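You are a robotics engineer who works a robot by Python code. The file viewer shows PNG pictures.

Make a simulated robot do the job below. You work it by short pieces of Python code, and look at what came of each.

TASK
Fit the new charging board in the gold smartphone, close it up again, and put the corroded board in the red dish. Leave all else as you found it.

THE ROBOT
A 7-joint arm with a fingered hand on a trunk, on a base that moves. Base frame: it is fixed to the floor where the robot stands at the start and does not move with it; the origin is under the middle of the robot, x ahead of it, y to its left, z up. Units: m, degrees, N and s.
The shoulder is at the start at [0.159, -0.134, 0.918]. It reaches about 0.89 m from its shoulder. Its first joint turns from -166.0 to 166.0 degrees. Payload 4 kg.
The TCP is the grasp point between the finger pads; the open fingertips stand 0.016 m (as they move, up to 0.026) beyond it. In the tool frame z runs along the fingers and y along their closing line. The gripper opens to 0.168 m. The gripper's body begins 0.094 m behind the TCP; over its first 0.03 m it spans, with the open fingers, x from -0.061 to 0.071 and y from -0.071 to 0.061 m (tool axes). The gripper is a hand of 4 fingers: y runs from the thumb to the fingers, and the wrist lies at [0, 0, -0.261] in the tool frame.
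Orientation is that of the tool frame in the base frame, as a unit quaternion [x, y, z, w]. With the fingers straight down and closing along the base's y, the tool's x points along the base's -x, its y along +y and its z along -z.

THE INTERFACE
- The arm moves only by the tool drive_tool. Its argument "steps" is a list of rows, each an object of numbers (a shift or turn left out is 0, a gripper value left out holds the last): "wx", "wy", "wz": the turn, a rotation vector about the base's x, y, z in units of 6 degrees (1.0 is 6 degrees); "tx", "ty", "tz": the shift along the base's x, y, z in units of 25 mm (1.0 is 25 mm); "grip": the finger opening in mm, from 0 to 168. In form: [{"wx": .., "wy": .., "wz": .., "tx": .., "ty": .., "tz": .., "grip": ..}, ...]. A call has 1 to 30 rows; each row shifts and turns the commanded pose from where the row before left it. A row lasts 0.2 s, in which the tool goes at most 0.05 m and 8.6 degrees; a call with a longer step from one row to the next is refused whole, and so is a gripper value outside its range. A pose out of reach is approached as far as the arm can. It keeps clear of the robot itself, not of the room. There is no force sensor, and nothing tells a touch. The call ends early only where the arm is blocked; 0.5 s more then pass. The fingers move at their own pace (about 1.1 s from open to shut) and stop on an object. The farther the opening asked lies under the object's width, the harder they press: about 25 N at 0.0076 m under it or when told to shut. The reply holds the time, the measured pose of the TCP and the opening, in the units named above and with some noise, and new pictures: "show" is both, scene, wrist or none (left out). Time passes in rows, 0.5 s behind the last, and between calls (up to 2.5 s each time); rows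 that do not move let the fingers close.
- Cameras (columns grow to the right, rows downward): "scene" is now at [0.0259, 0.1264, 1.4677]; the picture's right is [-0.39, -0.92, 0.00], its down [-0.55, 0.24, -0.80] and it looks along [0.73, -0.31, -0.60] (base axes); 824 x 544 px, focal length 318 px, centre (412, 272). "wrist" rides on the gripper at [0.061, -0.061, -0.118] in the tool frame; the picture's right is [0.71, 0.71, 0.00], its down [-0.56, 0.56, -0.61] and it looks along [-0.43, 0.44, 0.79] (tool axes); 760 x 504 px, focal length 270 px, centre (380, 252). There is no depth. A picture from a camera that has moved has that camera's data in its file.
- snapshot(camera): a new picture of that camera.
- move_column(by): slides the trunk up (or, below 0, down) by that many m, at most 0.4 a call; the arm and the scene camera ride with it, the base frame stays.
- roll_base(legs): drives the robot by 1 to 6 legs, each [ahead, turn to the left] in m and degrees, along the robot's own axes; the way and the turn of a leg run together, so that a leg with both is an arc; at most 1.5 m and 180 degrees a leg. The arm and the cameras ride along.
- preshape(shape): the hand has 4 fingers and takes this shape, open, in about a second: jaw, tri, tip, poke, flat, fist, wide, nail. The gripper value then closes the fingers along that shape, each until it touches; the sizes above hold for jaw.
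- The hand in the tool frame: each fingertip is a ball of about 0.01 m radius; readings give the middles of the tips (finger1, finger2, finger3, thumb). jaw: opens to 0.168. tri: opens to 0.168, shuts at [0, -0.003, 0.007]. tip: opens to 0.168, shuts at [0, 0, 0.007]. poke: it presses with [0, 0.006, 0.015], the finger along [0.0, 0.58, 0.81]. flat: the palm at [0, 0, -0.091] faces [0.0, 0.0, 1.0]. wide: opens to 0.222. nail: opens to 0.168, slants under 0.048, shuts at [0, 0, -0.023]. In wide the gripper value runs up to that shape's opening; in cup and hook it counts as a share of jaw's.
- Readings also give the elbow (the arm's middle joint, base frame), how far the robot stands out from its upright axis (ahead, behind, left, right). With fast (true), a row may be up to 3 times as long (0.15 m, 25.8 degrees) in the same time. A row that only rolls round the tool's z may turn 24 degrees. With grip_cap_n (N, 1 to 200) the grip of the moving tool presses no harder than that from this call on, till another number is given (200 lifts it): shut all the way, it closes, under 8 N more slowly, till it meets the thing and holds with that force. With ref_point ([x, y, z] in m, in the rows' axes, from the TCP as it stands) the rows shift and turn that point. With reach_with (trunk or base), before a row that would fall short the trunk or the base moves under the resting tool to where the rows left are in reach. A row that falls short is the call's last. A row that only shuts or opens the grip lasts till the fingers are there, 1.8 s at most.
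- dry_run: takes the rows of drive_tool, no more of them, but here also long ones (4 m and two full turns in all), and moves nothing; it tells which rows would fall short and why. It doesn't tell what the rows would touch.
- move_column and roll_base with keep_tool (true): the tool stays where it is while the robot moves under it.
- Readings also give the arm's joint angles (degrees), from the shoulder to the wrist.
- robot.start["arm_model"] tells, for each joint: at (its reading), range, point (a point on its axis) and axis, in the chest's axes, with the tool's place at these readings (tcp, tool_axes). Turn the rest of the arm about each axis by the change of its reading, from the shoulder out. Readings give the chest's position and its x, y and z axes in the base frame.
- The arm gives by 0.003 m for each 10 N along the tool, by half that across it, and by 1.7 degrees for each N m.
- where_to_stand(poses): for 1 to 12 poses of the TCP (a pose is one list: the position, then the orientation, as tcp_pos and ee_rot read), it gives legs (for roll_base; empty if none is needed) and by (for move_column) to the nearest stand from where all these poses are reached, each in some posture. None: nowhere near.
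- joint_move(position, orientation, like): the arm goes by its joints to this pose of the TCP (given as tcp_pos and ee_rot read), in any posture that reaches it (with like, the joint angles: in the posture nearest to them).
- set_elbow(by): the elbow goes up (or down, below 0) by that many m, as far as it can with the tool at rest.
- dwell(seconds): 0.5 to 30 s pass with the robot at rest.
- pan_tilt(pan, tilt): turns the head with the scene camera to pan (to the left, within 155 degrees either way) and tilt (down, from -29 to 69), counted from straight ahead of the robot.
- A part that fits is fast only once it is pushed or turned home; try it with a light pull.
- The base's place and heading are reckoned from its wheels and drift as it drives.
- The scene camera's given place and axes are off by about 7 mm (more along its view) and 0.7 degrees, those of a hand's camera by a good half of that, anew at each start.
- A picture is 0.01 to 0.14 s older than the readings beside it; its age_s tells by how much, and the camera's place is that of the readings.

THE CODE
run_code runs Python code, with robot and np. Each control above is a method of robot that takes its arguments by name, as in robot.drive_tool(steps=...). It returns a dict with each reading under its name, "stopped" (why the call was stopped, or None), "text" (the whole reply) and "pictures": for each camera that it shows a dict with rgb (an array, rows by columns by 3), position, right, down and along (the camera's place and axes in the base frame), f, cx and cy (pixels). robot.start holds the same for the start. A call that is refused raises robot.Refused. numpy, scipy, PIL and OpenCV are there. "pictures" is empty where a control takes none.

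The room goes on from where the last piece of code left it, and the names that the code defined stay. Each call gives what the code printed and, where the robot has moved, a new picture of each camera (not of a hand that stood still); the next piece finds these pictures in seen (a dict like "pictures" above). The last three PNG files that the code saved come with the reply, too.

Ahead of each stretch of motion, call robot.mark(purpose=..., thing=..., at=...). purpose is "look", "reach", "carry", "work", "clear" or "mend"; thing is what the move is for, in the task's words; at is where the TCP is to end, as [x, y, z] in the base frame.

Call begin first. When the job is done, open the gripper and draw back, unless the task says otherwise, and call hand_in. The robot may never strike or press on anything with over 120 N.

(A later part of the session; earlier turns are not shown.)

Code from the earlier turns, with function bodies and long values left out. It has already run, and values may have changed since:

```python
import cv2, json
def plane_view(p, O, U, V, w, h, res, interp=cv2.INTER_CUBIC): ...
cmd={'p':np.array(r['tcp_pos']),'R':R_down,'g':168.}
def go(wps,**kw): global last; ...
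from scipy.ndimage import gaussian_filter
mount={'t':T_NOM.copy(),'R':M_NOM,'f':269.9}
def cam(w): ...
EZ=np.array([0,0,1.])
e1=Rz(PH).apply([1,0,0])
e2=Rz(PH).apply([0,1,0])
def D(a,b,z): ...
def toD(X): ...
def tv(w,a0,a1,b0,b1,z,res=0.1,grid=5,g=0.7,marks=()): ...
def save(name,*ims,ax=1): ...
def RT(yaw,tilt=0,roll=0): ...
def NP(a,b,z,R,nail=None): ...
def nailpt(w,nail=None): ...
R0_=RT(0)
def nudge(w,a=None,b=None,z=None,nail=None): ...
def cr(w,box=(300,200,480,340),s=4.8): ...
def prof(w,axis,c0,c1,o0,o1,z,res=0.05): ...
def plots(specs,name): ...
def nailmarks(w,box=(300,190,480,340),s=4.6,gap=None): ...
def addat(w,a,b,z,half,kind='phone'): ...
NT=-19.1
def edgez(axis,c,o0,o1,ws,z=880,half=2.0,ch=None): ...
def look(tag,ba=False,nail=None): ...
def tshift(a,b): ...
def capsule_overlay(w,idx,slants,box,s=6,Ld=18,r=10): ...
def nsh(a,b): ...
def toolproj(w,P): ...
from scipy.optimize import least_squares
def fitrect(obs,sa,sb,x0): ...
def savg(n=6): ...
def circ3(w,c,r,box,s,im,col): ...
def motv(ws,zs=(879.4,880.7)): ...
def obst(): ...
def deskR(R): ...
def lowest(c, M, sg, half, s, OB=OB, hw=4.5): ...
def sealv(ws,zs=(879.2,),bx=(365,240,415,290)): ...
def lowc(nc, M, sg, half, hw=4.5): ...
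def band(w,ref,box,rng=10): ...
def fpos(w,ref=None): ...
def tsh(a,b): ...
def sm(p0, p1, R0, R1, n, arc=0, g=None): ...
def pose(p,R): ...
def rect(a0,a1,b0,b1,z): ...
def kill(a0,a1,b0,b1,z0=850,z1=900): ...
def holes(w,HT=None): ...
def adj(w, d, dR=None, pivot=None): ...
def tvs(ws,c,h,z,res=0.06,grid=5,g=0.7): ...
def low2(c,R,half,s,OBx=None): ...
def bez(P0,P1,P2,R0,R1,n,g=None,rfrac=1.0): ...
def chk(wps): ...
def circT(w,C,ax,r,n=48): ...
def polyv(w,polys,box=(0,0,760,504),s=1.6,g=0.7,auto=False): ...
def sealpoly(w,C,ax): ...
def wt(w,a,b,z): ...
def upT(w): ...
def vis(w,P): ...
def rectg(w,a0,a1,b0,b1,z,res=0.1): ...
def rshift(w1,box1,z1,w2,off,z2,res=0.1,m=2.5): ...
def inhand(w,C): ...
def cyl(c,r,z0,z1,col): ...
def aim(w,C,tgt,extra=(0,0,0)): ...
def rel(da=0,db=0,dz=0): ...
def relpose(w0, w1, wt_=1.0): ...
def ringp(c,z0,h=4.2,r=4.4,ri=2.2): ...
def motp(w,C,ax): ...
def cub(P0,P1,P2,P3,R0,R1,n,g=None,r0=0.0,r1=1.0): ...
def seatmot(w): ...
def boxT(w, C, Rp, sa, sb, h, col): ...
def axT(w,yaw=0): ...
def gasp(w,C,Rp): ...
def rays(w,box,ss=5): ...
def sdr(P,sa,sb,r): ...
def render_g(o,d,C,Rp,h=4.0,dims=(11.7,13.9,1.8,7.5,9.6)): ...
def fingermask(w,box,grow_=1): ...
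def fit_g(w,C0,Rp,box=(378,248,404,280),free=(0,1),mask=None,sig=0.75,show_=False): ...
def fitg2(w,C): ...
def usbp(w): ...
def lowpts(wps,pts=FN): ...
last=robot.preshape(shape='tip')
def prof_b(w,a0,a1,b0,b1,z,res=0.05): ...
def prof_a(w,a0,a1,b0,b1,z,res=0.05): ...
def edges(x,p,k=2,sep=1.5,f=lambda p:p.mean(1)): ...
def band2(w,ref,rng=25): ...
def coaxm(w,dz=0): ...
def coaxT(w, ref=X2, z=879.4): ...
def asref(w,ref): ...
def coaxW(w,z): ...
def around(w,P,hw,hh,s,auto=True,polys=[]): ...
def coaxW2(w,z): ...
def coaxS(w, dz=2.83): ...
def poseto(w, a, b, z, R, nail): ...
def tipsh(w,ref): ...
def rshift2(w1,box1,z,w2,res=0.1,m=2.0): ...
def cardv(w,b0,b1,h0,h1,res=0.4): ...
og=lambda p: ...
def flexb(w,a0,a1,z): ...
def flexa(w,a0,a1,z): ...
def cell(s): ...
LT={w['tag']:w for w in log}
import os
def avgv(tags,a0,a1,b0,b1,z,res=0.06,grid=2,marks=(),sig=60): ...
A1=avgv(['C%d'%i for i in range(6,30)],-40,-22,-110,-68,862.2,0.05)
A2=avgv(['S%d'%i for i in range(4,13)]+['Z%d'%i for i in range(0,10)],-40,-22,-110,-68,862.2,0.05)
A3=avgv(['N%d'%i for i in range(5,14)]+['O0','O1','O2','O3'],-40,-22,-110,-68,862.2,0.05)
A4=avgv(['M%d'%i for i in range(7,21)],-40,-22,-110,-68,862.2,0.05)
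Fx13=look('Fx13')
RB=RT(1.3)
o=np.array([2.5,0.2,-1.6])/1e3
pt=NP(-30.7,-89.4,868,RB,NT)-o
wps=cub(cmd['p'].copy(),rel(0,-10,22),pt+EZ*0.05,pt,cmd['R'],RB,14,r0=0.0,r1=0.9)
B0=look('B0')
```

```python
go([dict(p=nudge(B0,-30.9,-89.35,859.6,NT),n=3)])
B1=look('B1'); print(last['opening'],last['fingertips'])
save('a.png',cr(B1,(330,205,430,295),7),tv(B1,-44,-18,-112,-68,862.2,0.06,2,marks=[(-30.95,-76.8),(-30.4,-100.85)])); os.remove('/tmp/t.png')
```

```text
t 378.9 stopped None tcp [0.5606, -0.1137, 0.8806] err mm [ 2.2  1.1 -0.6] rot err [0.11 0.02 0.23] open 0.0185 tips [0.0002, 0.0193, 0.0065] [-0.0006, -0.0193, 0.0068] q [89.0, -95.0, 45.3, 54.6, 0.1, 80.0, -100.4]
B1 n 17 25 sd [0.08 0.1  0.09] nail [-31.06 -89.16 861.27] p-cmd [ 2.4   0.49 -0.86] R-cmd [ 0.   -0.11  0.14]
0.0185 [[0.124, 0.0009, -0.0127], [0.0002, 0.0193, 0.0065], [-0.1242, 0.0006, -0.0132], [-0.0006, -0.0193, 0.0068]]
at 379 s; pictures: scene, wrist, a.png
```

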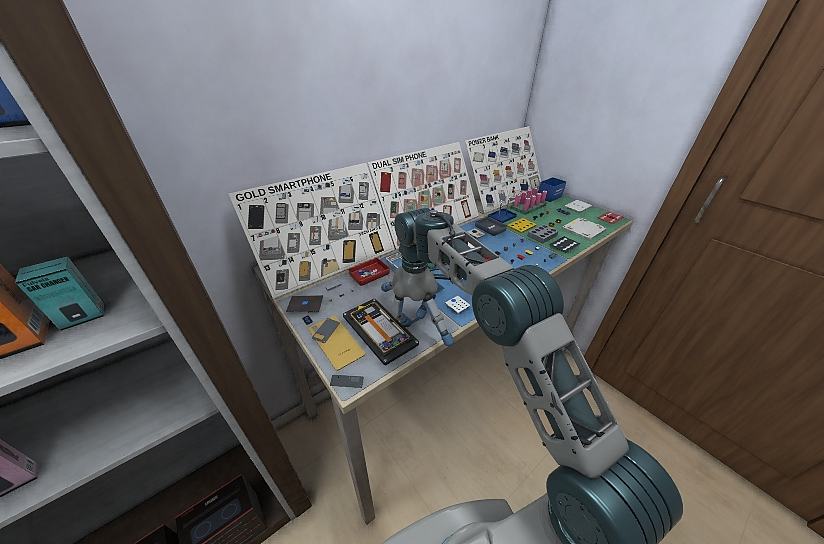

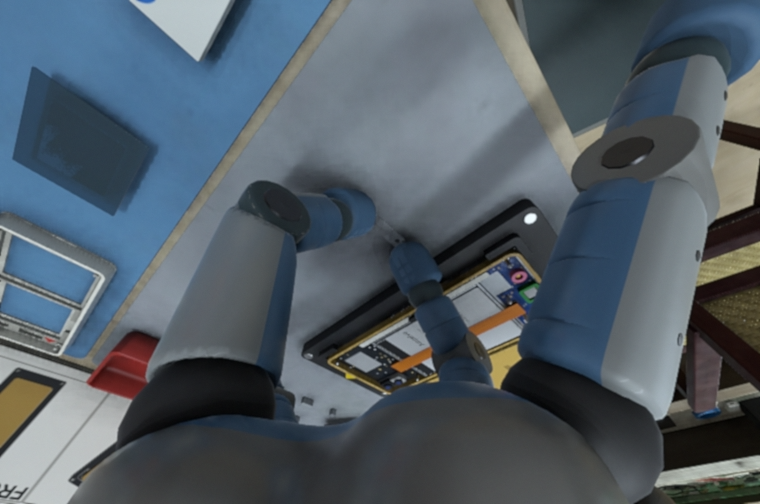

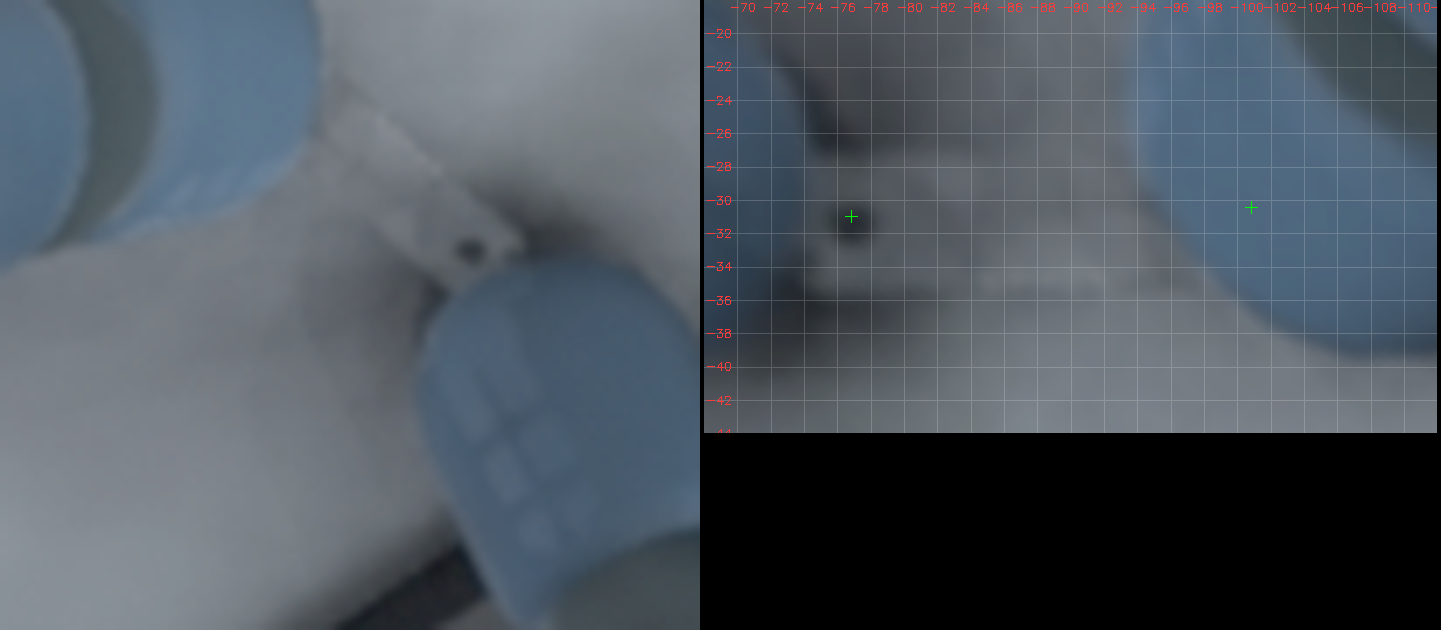

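```python
go([dict(g=9,n=1),dict(n=3)],grip_cap_n=5)
B2=look('B2'); print(last['opening'],last['fingertips'])
G8,G9=LT['G8'],LT['G9']
print(tshift(G8,B2))
save('a.png',*[cr(w,(350,210,420,280),8) for w in(G8,G9,B2)]); os.remove('/tmp/t.png')
```

```text
t 380.1 stopped None tcp [0.5615, -0.1141, 0.8788] err mm [ 3.1  0.7 -2.4] rot err [ 0.02 -0.11 -0.  ] open 0.0185 tips [-0.001, 0.0133, 0.004] [0.0009, -0.0147, 0.0049] q [89.1, -95.1, 45.3, 54.7, 0.2, 79.9, -100.4]
B2 n 18 25 sd [0.07 0.09 0.09] nail [-31.16 -89.38 859.95] p-cmd [ 2.35  0.27 -2.17] R-cmd [-0.02 -0.14  0.11]
0.0185 [[0.1077, 0.0002, -0.0003], [-0.001, 0.0133, 0.004], [-0.1081, -0.0003, -0.0007], [0.0009, -0.0147, 0.0049]]
((array([-4.08, -1.57]), 0.41), None)
at 380 s; pictures: scene, wrist, a.png
```

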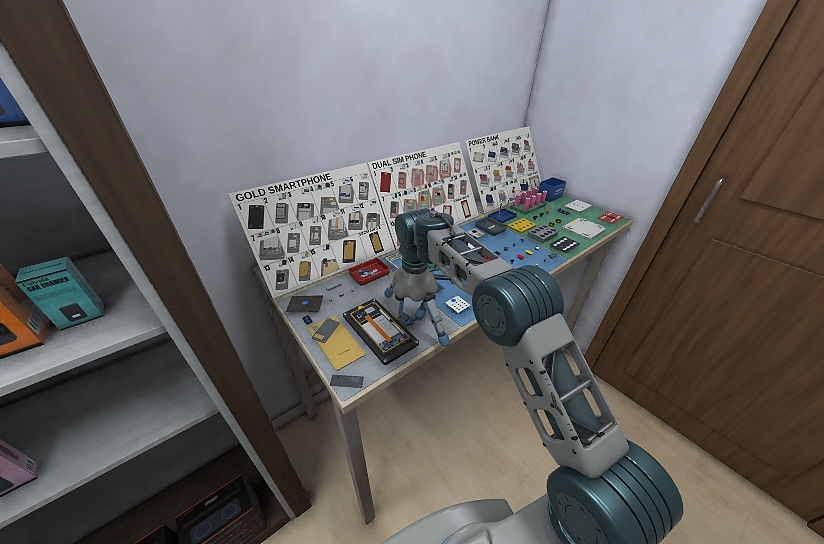

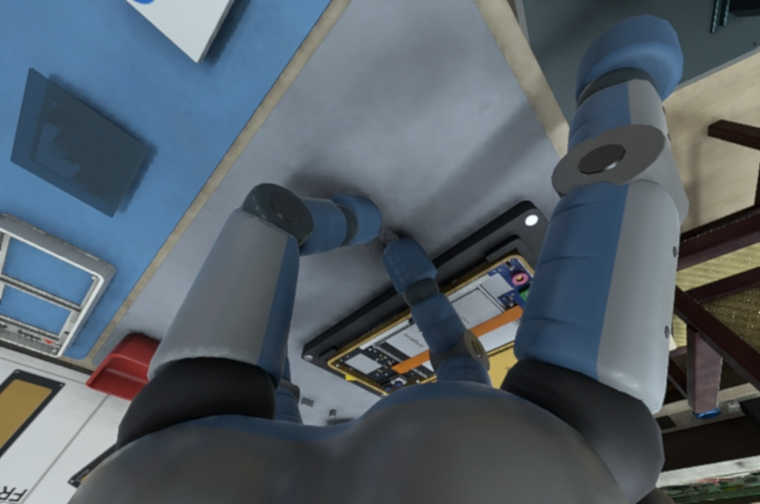

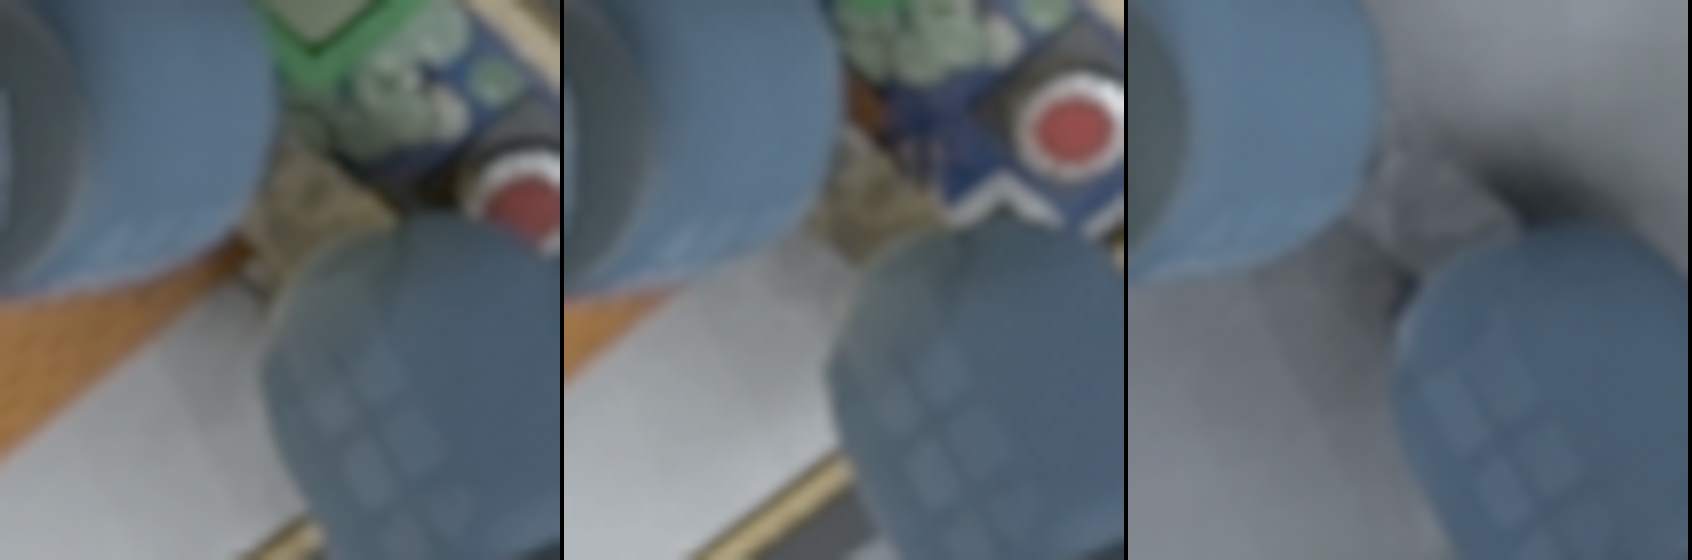

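```python
r=robot.snapshot(camera='wrist'); print(r['text'][:700])
for w in (G8,G9,LT['G10'],B2): print(w['tag'],w['tips'][[1,3]].tolist(),w['opening'])
```

```text
taken
G8 [[-0.0001, 0.0142, 0.0062], [-0.0002, -0.0136, 0.0054]] 0.0126
G9 [[-0.0001, 0.0142, 0.0062], [0.0004, -0.0125, 0.0064]] 0.0121
G10 [[-0.0001, 0.0134, 0.0055], [0.0004, -0.0125, 0.0064]] 0.012
B2 [[-0.001, 0.0133, 0.004], [0.0009, -0.0147, 0.0049]] 0.0185
at 380 s; pictures: none, as the robot has not moved
```

```python
robot.mark(purpose='carry',thing='bracket',at=np.round(NP(-60.2,7.4,877.3,R0_,NT),4).tolist())
go([dict(p=rel(0,0,3),n=1),dict(p=rel(0,0,11),n=1),dict(p=rel(-2,5,26),n=2)])
B3=look('B3'); print(last['opening'],last['fingertips']); print(tshift(G9,B3))
save('a.png',*[cr(w,(350,210,420,280),8) for w in(G9,LT['G10'],B3)]); os.remove('/tmp/t.png')
```

```text
t 381.5 stopped None tcp [0.5571, -0.1082, 0.9055] err mm [ 1.9  2.3 -1.7] rot err [-0.1  -0.13 -0.  ] open 0.0182 tips [-0.0001, 0.0134, 0.0035] [0.0009, -0.0147, 0.0049] q [87.3, -94.0, 42.5, 54.1, 0.3, 83.2, -99.9]
B3 n 37 45 sd [0.08 0.11 0.1 ] nail [-33.16 -84.02 886.96] p-cmd [ 2.25  0.62 -1.16] R-cmd [-0.04 -0.15  0.11]
0.0182 [[0.1027, 0.0, 0.002], [-0.0001, 0.0134, 0.0035], [-0.1027, -0.0004, 0.0027], [0.0009, -0.0147, 0.0049]]
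((array([-4.4, -2.4]), 0.6), (array([0.69, 1.78]), 0.58))
at 382 s; pictures: scene, wrist, a.png
```

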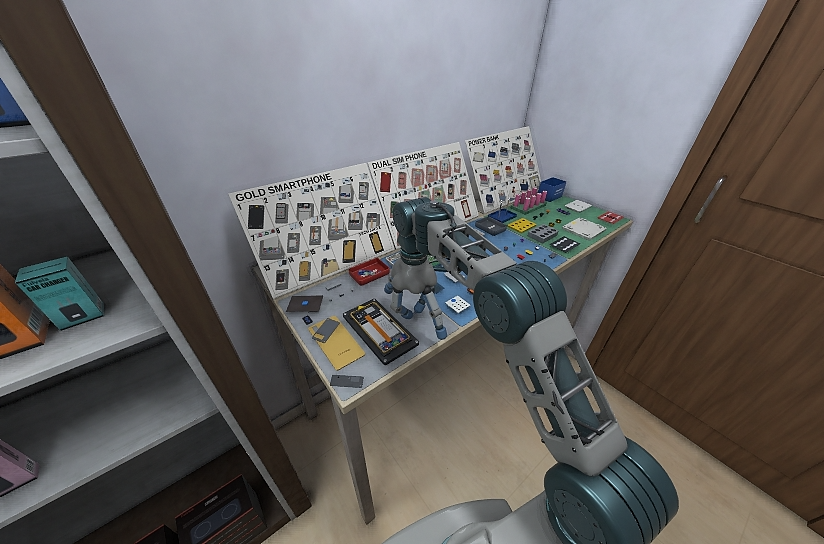

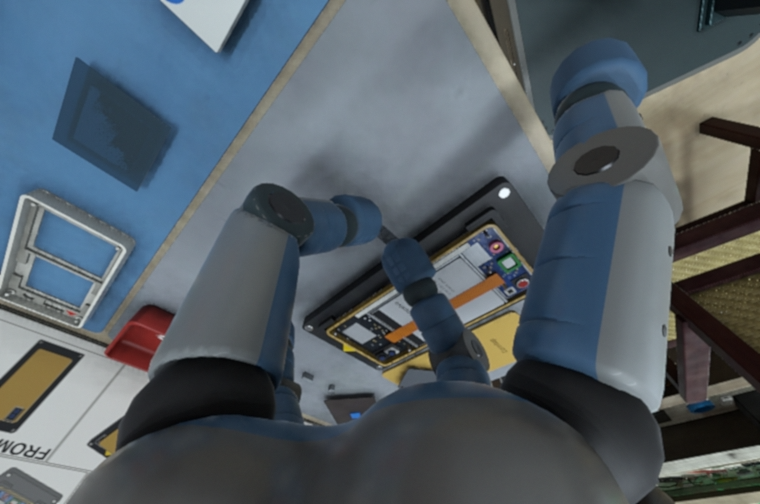

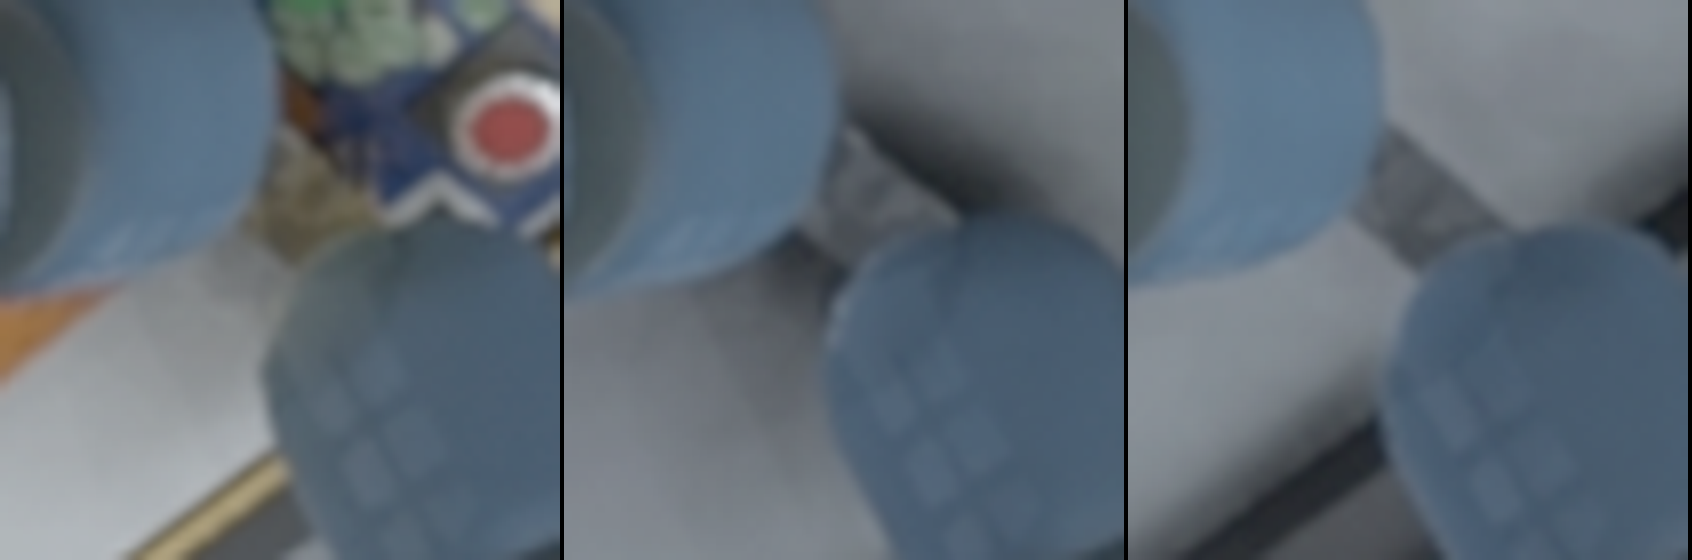

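```python
ims=[tv(w,-39,-23,-98,-78,862.2,0.05,2) for w in(B1,B2,asref(B3,B2))]
ims2=[tv(asref(w,G8),-68,-52,-2,18,880.4,0.05,2) for w in(G8,G9,LT['G10'],B3)]
save('a.png',np.concatenate(ims,1),np.concatenate(ims2,1),ax=0)
print(tipsh.__name__)
for nm,w,ref,b0,b1,z,a0,a1 in(('B1',B1,B1,-86,-82,862.2,-38,-24),('B2',B2,B2,-86,-82,862.2,-38,-24),('B3',B3,B2,-86,-82,862.2,-38,-24),('G8',G8,G8,11,14,880.4,-67,-53),('G9',G9,G8,11,14,880.4,-67,-53),('G10',LT['G10'],G8,11,14,880.4,-67,-53),('B3',B3,G8,11,14,880.4,-67,-53)):
    print(nm,edges(*prof_a(asref(w,ref),a0,a1,b0,b1,z),k=3,sep=2))
```

```text
tipsh
B1 [(np.float64(-35.15), np.float64(-0.31)), (np.float64(-29.85), np.float64(-0.25)), (np.float64(-27.3), np.float64(0.55))]
B2 [(np.float64(-37.6), np.float64(0.36)), (np.float64(-34.15), np.float64(-0.67)), (np.float64(-25.5), np.float64(0.57))]
B3 [(np.float64(-33.6), np.float64(1.68)), (np.float64(-28.9), np.float64(0.21)), (np.float64(-25.55), np.float64(-1.61))]
G8 [(np.float64(-65.9), np.float64(0.39)), (np.float64(-63.85), np.float64(-1.53)), (np.float64(-54.9), np.float64(0.84))]
G9 [(np.float64(-63.55), np.float64(-0.8)), (np.float64(-58.55), np.float64(0.34)), (np.float64(-55.5), np.float64(-0.99))]
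G10 [(np.float64(-63.7), np.float64(-1.35)), (np.float64(-58.6), np.float64(0.28)), (np.float64(-54.95), np.float64(0.86))]
B3 [(np.float64(-62.9), np.float64(1.7)), (np.float64(-58.15), np.float64(0.23)), (np.float64(-54.95), np.float64(-1.62))]
at 382 s; pictures: a.png
```

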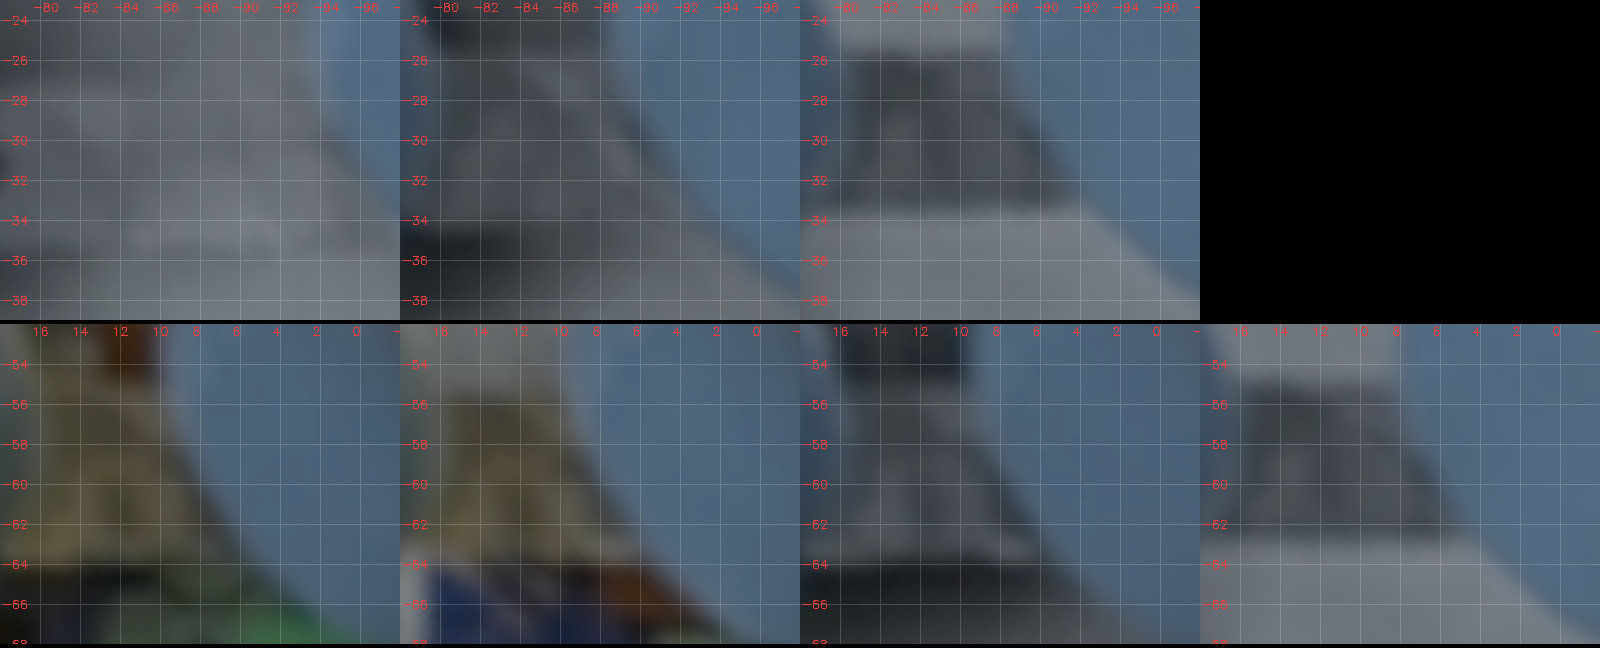

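```python
from scipy.ndimage import map_coordinates
def blue(w):
    r=w['rgb'].astype(float)+3; return gaussian_filter(np.log(r[...,2]/r[...,0]),0.6)
def arcpts(w,c,angs,r0,r1):
    B=blue(w); out=[]
    for t in np.radians(angs):
        rr=np.arange(r0,r1,0.1); u=c[0]+rr*np.cos(t); v=c[1]+rr*np.sin(t)
        p=map_coordinates(B,[v-0.5,u-0.5],order=3); g=np.gradient(gaussian_filter(p,4)); j=g.argmin(); out.append((u[j],v[j],-g[j]))
    return np.array(out)
def ballfit(w,y0,angs,r=None):
    c=toolproj(w,[[0,y0,5.5]])[0]; P=arcpts(w,c,angs,12,26)
    d=np.c_[(P[:,0]-380)/mount['f'],(P[:,1]-252)/mount['f'],np.ones(len(P))]; d=mount['R'].apply(d); d/=np.linalg.norm(d,axis=1)[:,None]; o=mount['t']*1e3
    def f(x):
        v=np.array([0,x[0],x[1]])-o; return np.linalg.norm(np.cross(d,v),axis=1)-(x[2] if r is None else r)
    s=least_squares(f,[y0,5.5,10],loss='cauchy',f_scale=0.15); return s.x,np.median(abs(s.fun)),P
ims=[]
for w in (G8,G9,LT['G10'],B2,B3):
    a=ballfit(w,-14,np.arange(-25,85,4)); b=ballfit(w,14,np.arange(175,295,4))
    print(w['tag'],np.round(a[0],2),round(a[1],2),np.round(b[0],2),round(b[1],2))
    im=cr(w,(340,190,430,290),4).copy()
    for P in(a[2],b[2]):
        for u,v,_ in P: cv2.circle(im,(int((u-340)*4),int((v-190)*4)),1,(255,0,0),-1)
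    ims.append(im)
save('a.png',*ims); os.remove('/tmp/t.png')
```

```text
G8 [-16.26   6.51  12.85] 0.07 [13.98  6.13  9.58] 0.33
G9 [-14.33   8.88  11.59] 0.14 [19.22  6.06 13.25] 0.37
G10 [-14.14   6.28  10.94] 0.09 [18.42  5.4  13.27] 0.24
B2 [-16.89   5.24  11.4 ] 0.13 [18.11  6.65 11.95] 0.17
B3 [-15.68   6.33  10.52] 0.07 [15.53  4.08 11.17] 0.16
at 382 s; pictures: a.png
```

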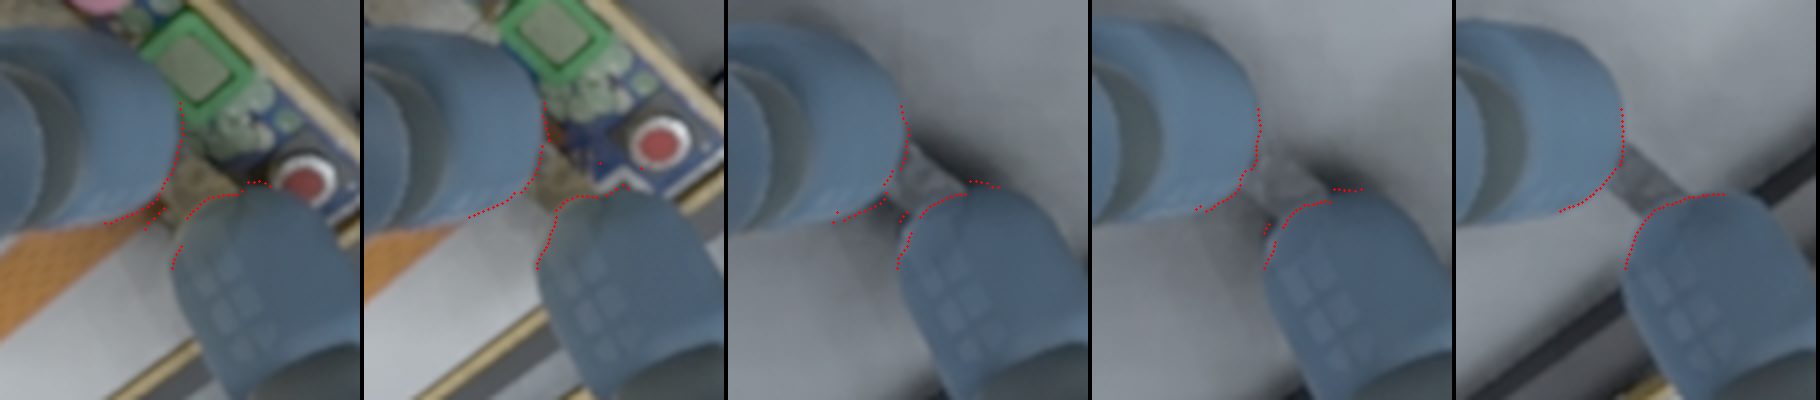

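```python
ims=[]
for w,y0 in ((B0,19.3),(LT['G12'],21.4),(LT['N14'],16.3),(LT['N0'],16),(LT['Z11'],16),(LT['M24'],16),(B3,14)):
    for r in (10.5,):
        a=ballfit(w,-y0,np.arange(-25,85,4),r); b=ballfit(w,y0,np.arange(175,295,4),r)
        print(w['tag'],w['shape'],w['opening'],w['tips'][[1,3],1:].tolist(),np.round(a[0][:2],2),round(a[1],2),np.round(b[0][:2],2),round(b[1],2),'mid',round((a[0][0]+b[0][0])/2,2))
    im=cr(w,(340,180,430,300),3).copy()
    for P in(a[2],b[2]):
        for u,v,_ in P: cv2.circle(im,(int((u-340)*3),int((v-180)*3)),1,(255,0,0),-1)
    ims.append(im)
save('a.png',*ims); os.remove('/tmp/t.png')
```

```text
B0 tip 0.0183 [[0.0193, 0.0065], [-0.0193, 0.0068]] [-20.19   8.09] 0.13 [21.49  9.18] 0.42 mid 0.65
G12 tip 0.0227 [[0.0194, 0.0064], [-0.0202, 0.0072]] [-21.17   7.61] 0.05 [22.11  6.36] 0.15 mid 0.47
N14 tip 0.0128 [[0.0152, 0.0078], [-0.0156, 0.0065]] [-17.86   5.1 ] 0.21 [17.46  6.67] 0.21 mid -0.2
N0 tip 0.0119 [[0.0149, 0.0072], [-0.0146, 0.0055]] [-16.27   7.15] 0.09 [17.47  7.26] 0.21 mid 0.6
Z11 nail 0.007 [[0.0127, -0.0228], [-0.0133, -0.0238]] [-16.96   6.41] 0.97 [14.37  2.33] 1.81 mid -1.3
M24 nail 0.0064 [[0.0126, -0.0233], [-0.0127, -0.0244]] [-15.42   6.86] 2.05 [11.33  2.23] 0.55 mid -2.04
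B3 tip 0.0182 [[0.0134, 0.0035], [-0.0147, 0.0049]] [-15.65   6.34] 0.07 [14.8   4.26] 0.11 mid -0.43
at 382 s; pictures: a.png
```

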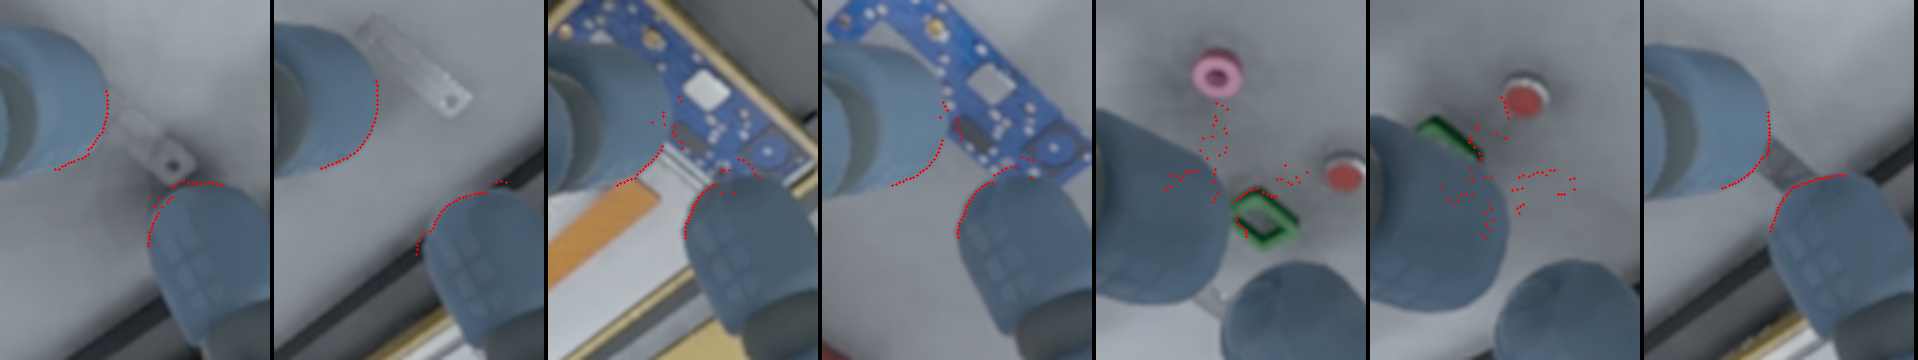

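```python
for tl in(1.2,-1.2): print(tl,lowpts([dict(p=NP(-59.8,7.9,875,RT(0,tl),NT),R=RT(0,tl))],[[0.097,0,0.0053],[-0.097,0,0.0053]]))
```

```text
1.2 [[[-157, 8, 877], [37, 8, 881]]]
-1.2 [[[-156, 8, 881], [37, 8, 877]]]
at 382 s; pictures: none, as the robot has not moved
```

```python
RB2=RT(0,1.2)
tg=poseto(B3,-59.7,7.9,880.5,RB2,NT)
wps=cub(cmd['p'].copy(),rel(-6,25,10),tg['p']+EZ*0.018,tg['p'],cmd['R'],tg['R'],8)
go(wps)
B4=look('B4'); print(last['opening'],last['fingertips'])
a=ballfit(B4,-14,np.arange(-25,85,4),10.5); b=ballfit(B4,14,np.arange(175,295,4),10.5); print(a[0],b[0]); print(tshift(B3,B4))
print(edges(*prof_a(asref(B4,G8),-67,-53,11,14,880.4),k=3,sep=2))
save('a.png',cr(B4,(340,190,440,290),7),tv(B4,-72,-46,-8,24,nailpt(B4,NT)[2]+5.4,0.04,2)); os.remove('/tmp/t.png')
```

```text
t 383.6 stopped None tcp [0.5075, -0.0273, 0.899] err mm [ 1.8  1.2 -1.8] rot err [-0.2  -0.13 -0.1 ] open 0.0182 tips [-0.0001, 0.0134, 0.0035] [0.0009, -0.0147, 0.0049] q [95.0, -111.9, 37.9, 63.6, 1.1, 77.5, -88.7]
B4 n 35 38 sd [0.06 0.08 0.15] nail [-60.54   7.55 880.14] p-cmd [ 1.57  0.14 -1.52] R-cmd [-0.29 -0.03 -0.15]
0.0182 [[0.1027, 0.0, 0.002], [-0.0001, 0.0134, 0.0035], [-0.1027, -0.0004, 0.0027], [0.0009, -0.0147, 0.0049]]
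[-15.791    4.5784  10.    ] [14.8517  5.1018 10.    ]
((array([0.15, 0.26]), 0.45), (array([-0.69, -0.51]), 0.68))
[(np.float64(-63.45), np.float64(-1.12)), (np.float64(-58.1), np.float64(0.34)), (np.float64(-55.45), np.float64(-0.55))]
at 384 s; pictures: scene, wrist, a.png
```

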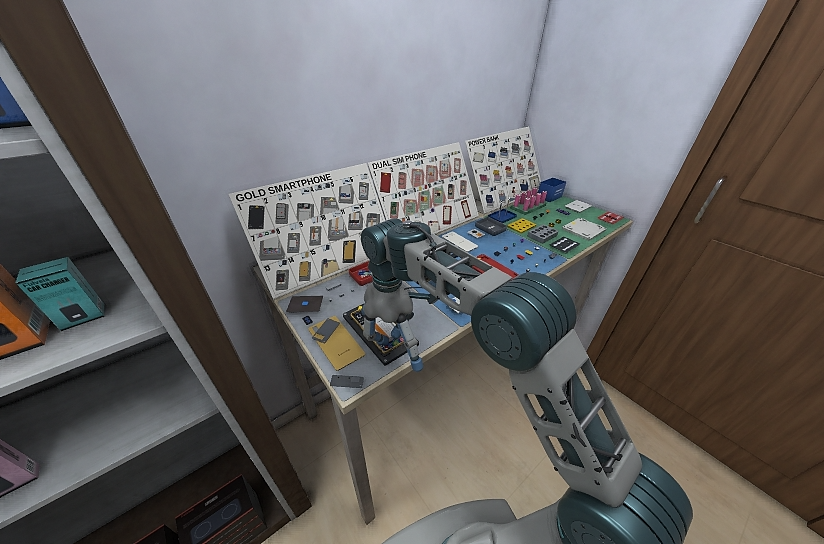

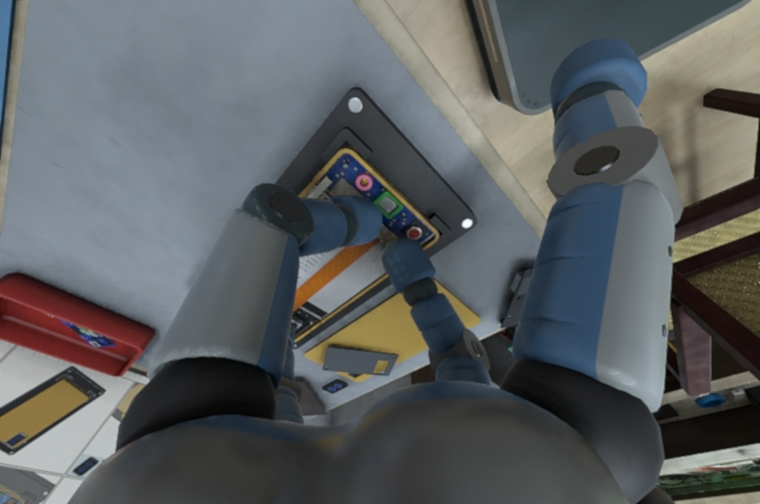

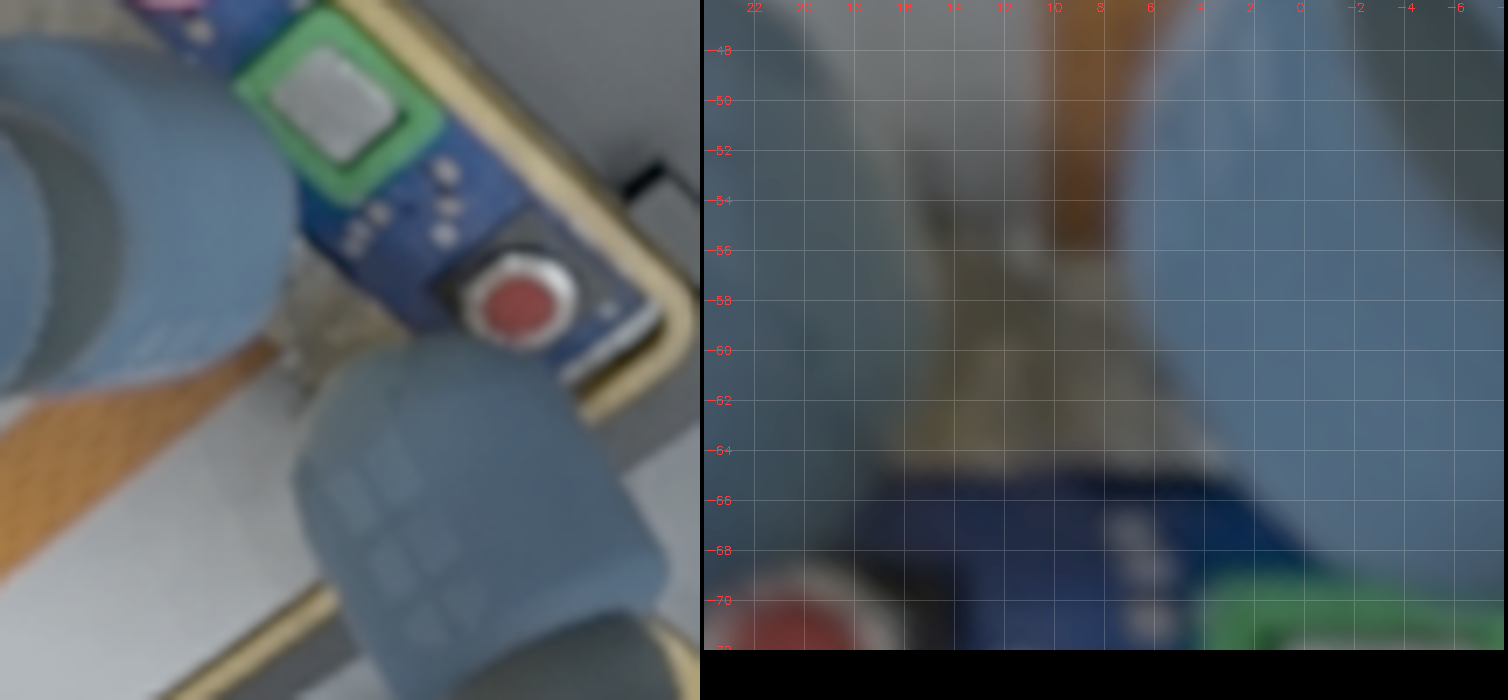

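```python
go([dict(p=nudge(B4,-59.9,7.9,877.9,NT),n=2)])
B5=look('B5')
```

```text
t 384.1 stopped None tcp [0.5082, -0.0264, 0.8965] err mm [ 2.   1.6 -2. ] rot err [-0.2  -0.13 -0.1 ] open 0.0182 tips [-0.0001, 0.0134, 0.0035] [0.0009, -0.0147, 0.0049] q [94.9, -111.8, 38.0, 63.6, 1.1, 77.3, -88.7]
B5 n 38 41 sd [0.06 0.07 0.14] nail [-59.58   8.17 878.93] p-cmd [ 1.8   0.49 -0.5 ] R-cmd [-0.31 -0.05 -0.13]
at 384 s; pictures: scene, wrist
```

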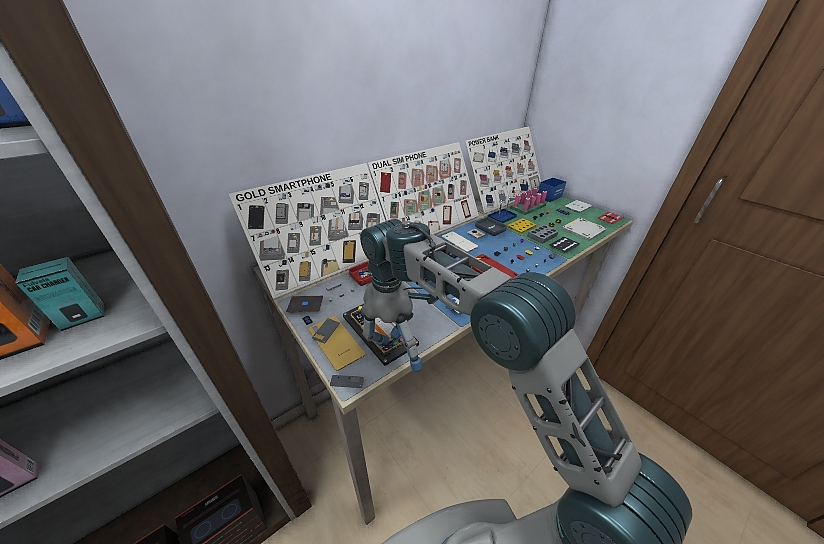

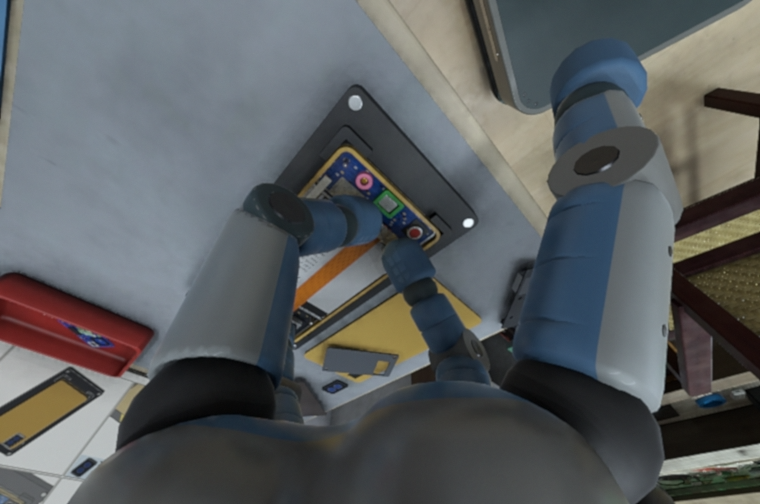

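```python
go([dict(p=rel(-0.3,-0.2,-2.5),n=2)])
B6=look('B6'); print(tshift(B5,B6), tshift(B4,B5))
print(edges(*prof_a(asref(B6,G8),-67,-53,11,14,880.4),k=3,sep=2))
```

```text
t 384.7 stopped None tcp [0.5086, -0.0275, 0.8949] err mm [ 2.6  0.8 -1.1] rot err [-0.2  -0.13 -0.1 ] open 0.0182 tips [-0.0001, 0.0134, 0.0035] [0.0009, -0.0147, 0.0049] q [95.0, -111.9, 38.2, 63.9, 1.1, 76.9, -88.6]
B6 n 34 37 sd [0.06 0.08 0.15] nail [-59.65   8.25 876.32] p-cmd [ 1.95  0.81 -0.6 ] R-cmd [-0.28 -0.04 -0.14]
((array([-0.6 ,  1.64]), 0.88), (array([0.9 , 1.28]), 0.86)) ((array([-0.14, -0.93]), 0.96), (array([0.1 , 0.07]), 0.99))
[(np.float64(-63.3), np.float64(-1.17)), (np.float64(-58.1), np.float64(0.33)), (np.float64(-54.55), np.float64(0.6))]
at 385 s; pictures: scene, wrist
```

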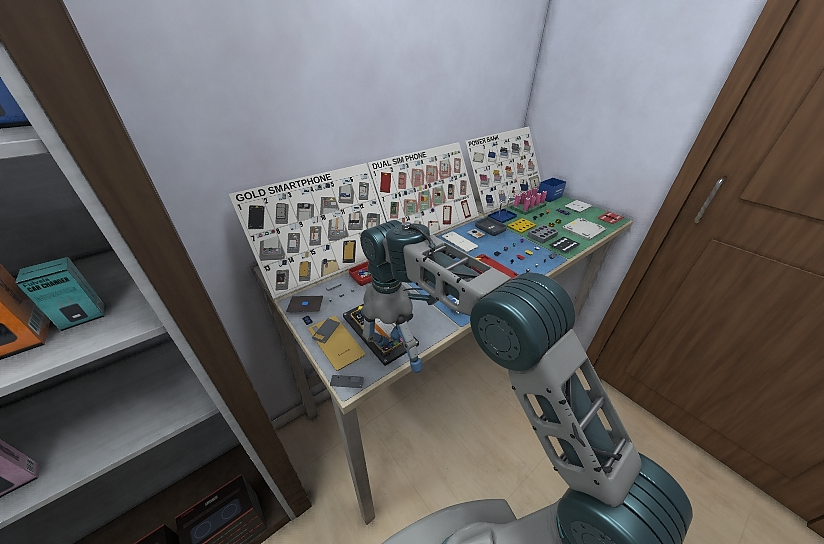

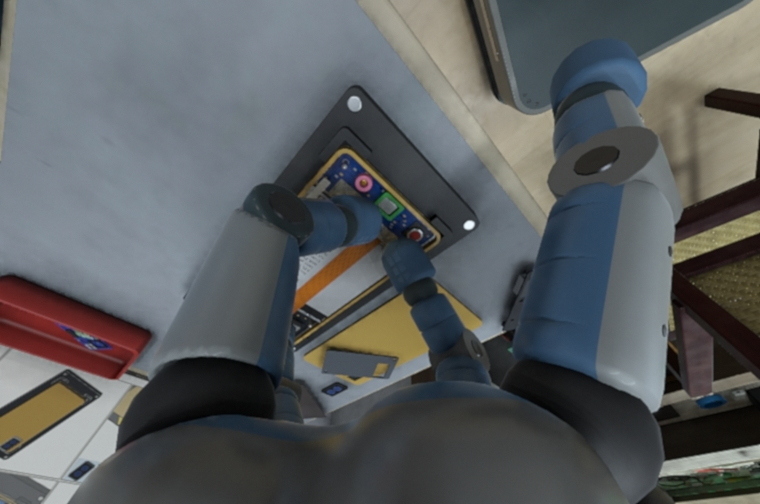

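```python
save('a.png',*[cr(w,(355,205,425,275),8) for w in(B4,B5,B6)]); os.remove('/tmp/t.png')
save('b.png',*[tv(w,-68,-50,-2,20,880.4,0.05,2) for w in(G8,B5,B6)])
for w in (G8,B4,B5,B6):
    print(w['tag'],[round(float(e[0]),2) for b0,b1 in((4,6),(8,11),(12,15)) for e in edges(*prof_a(w,-67,-60,b0,b1,880.4),k=1)], [round(float(e[0]),2) for e in edges(*prof_a(asref(w,G8),-67,-60,8,15,880.4),k=1)])
```

```text
G8 [-64.4, -63.6, -63.9] [-63.8]
B4 [-62.75, -62.45, -62.5] [-63.35]
B5 [-62.5, -62.2, -62.1] [-63.45]
B6 [-63.4, -63.05, -63.25] [-63.2]
at 385 s; pictures: a.png, b.png
```

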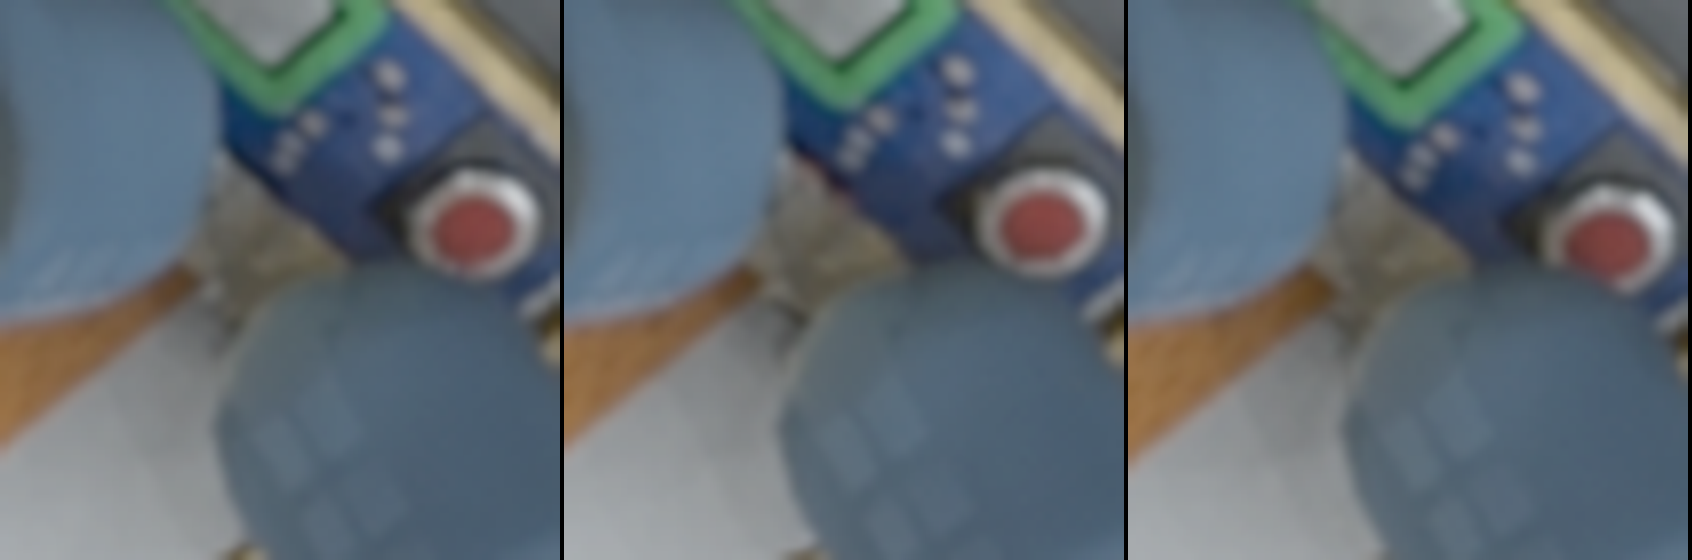

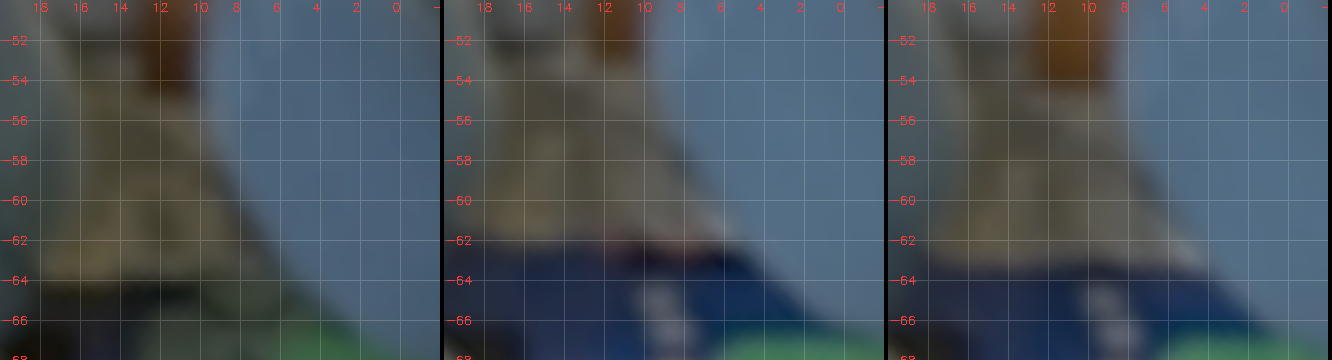

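```python
robot.mark(purpose='work',thing='bracket',at=np.round(NP(-59.7,8.1,875,RB2,NT),4).tolist())
go([dict(p=rel(0,-0.15,-3.0),n=3)])
B7=look('B7')
def brkA(w): return [round(float(e[0]),2) for e in edges(*prof_a(w,-67,-60,8,15,880.4),k=1)], [round(float(e[0]),2) for e in edges(*prof_a(w,-57,-51,10.3,12,880.4),k=1,f=og)]
for w in (G8,B6,B7): print(w['tag'],brkA(w),brkA(asref(w,G8)))
save('a.png',*[cr(w,(355,205,425,275),8) for w in(G8,B6,B7)]); os.remove('/tmp/t.png')
```

```text
t 385.4 stopped None tcp [0.5083, -0.0269, 0.8937] err mm [2.3 1.5 0.7] rot err [-0.2  -0.13 -0.1 ] open 0.0187 tips [-0.0001, 0.0134, 0.0035] [0.0, -0.0143, 0.0045] q [94.9, -111.9, 38.3, 63.9, 1.2, 76.7, -88.8]
B7 n 34 37 sd [0.05 0.07 0.14] nail [-59.49   7.92 875.46] p-cmd [2.14 0.68 1.53] R-cmd [-0.29 -0.12 -0.12]
G8 ([-63.8], [-51.65]) ([-63.8], [-51.65])
B6 ([-63.1], [-54.2]) ([-63.2], [-54.35])
B7 ([-63.3], [-54.45]) ([-63.15], [-54.35])
at 385 s; pictures: scene, wrist, a.png
```

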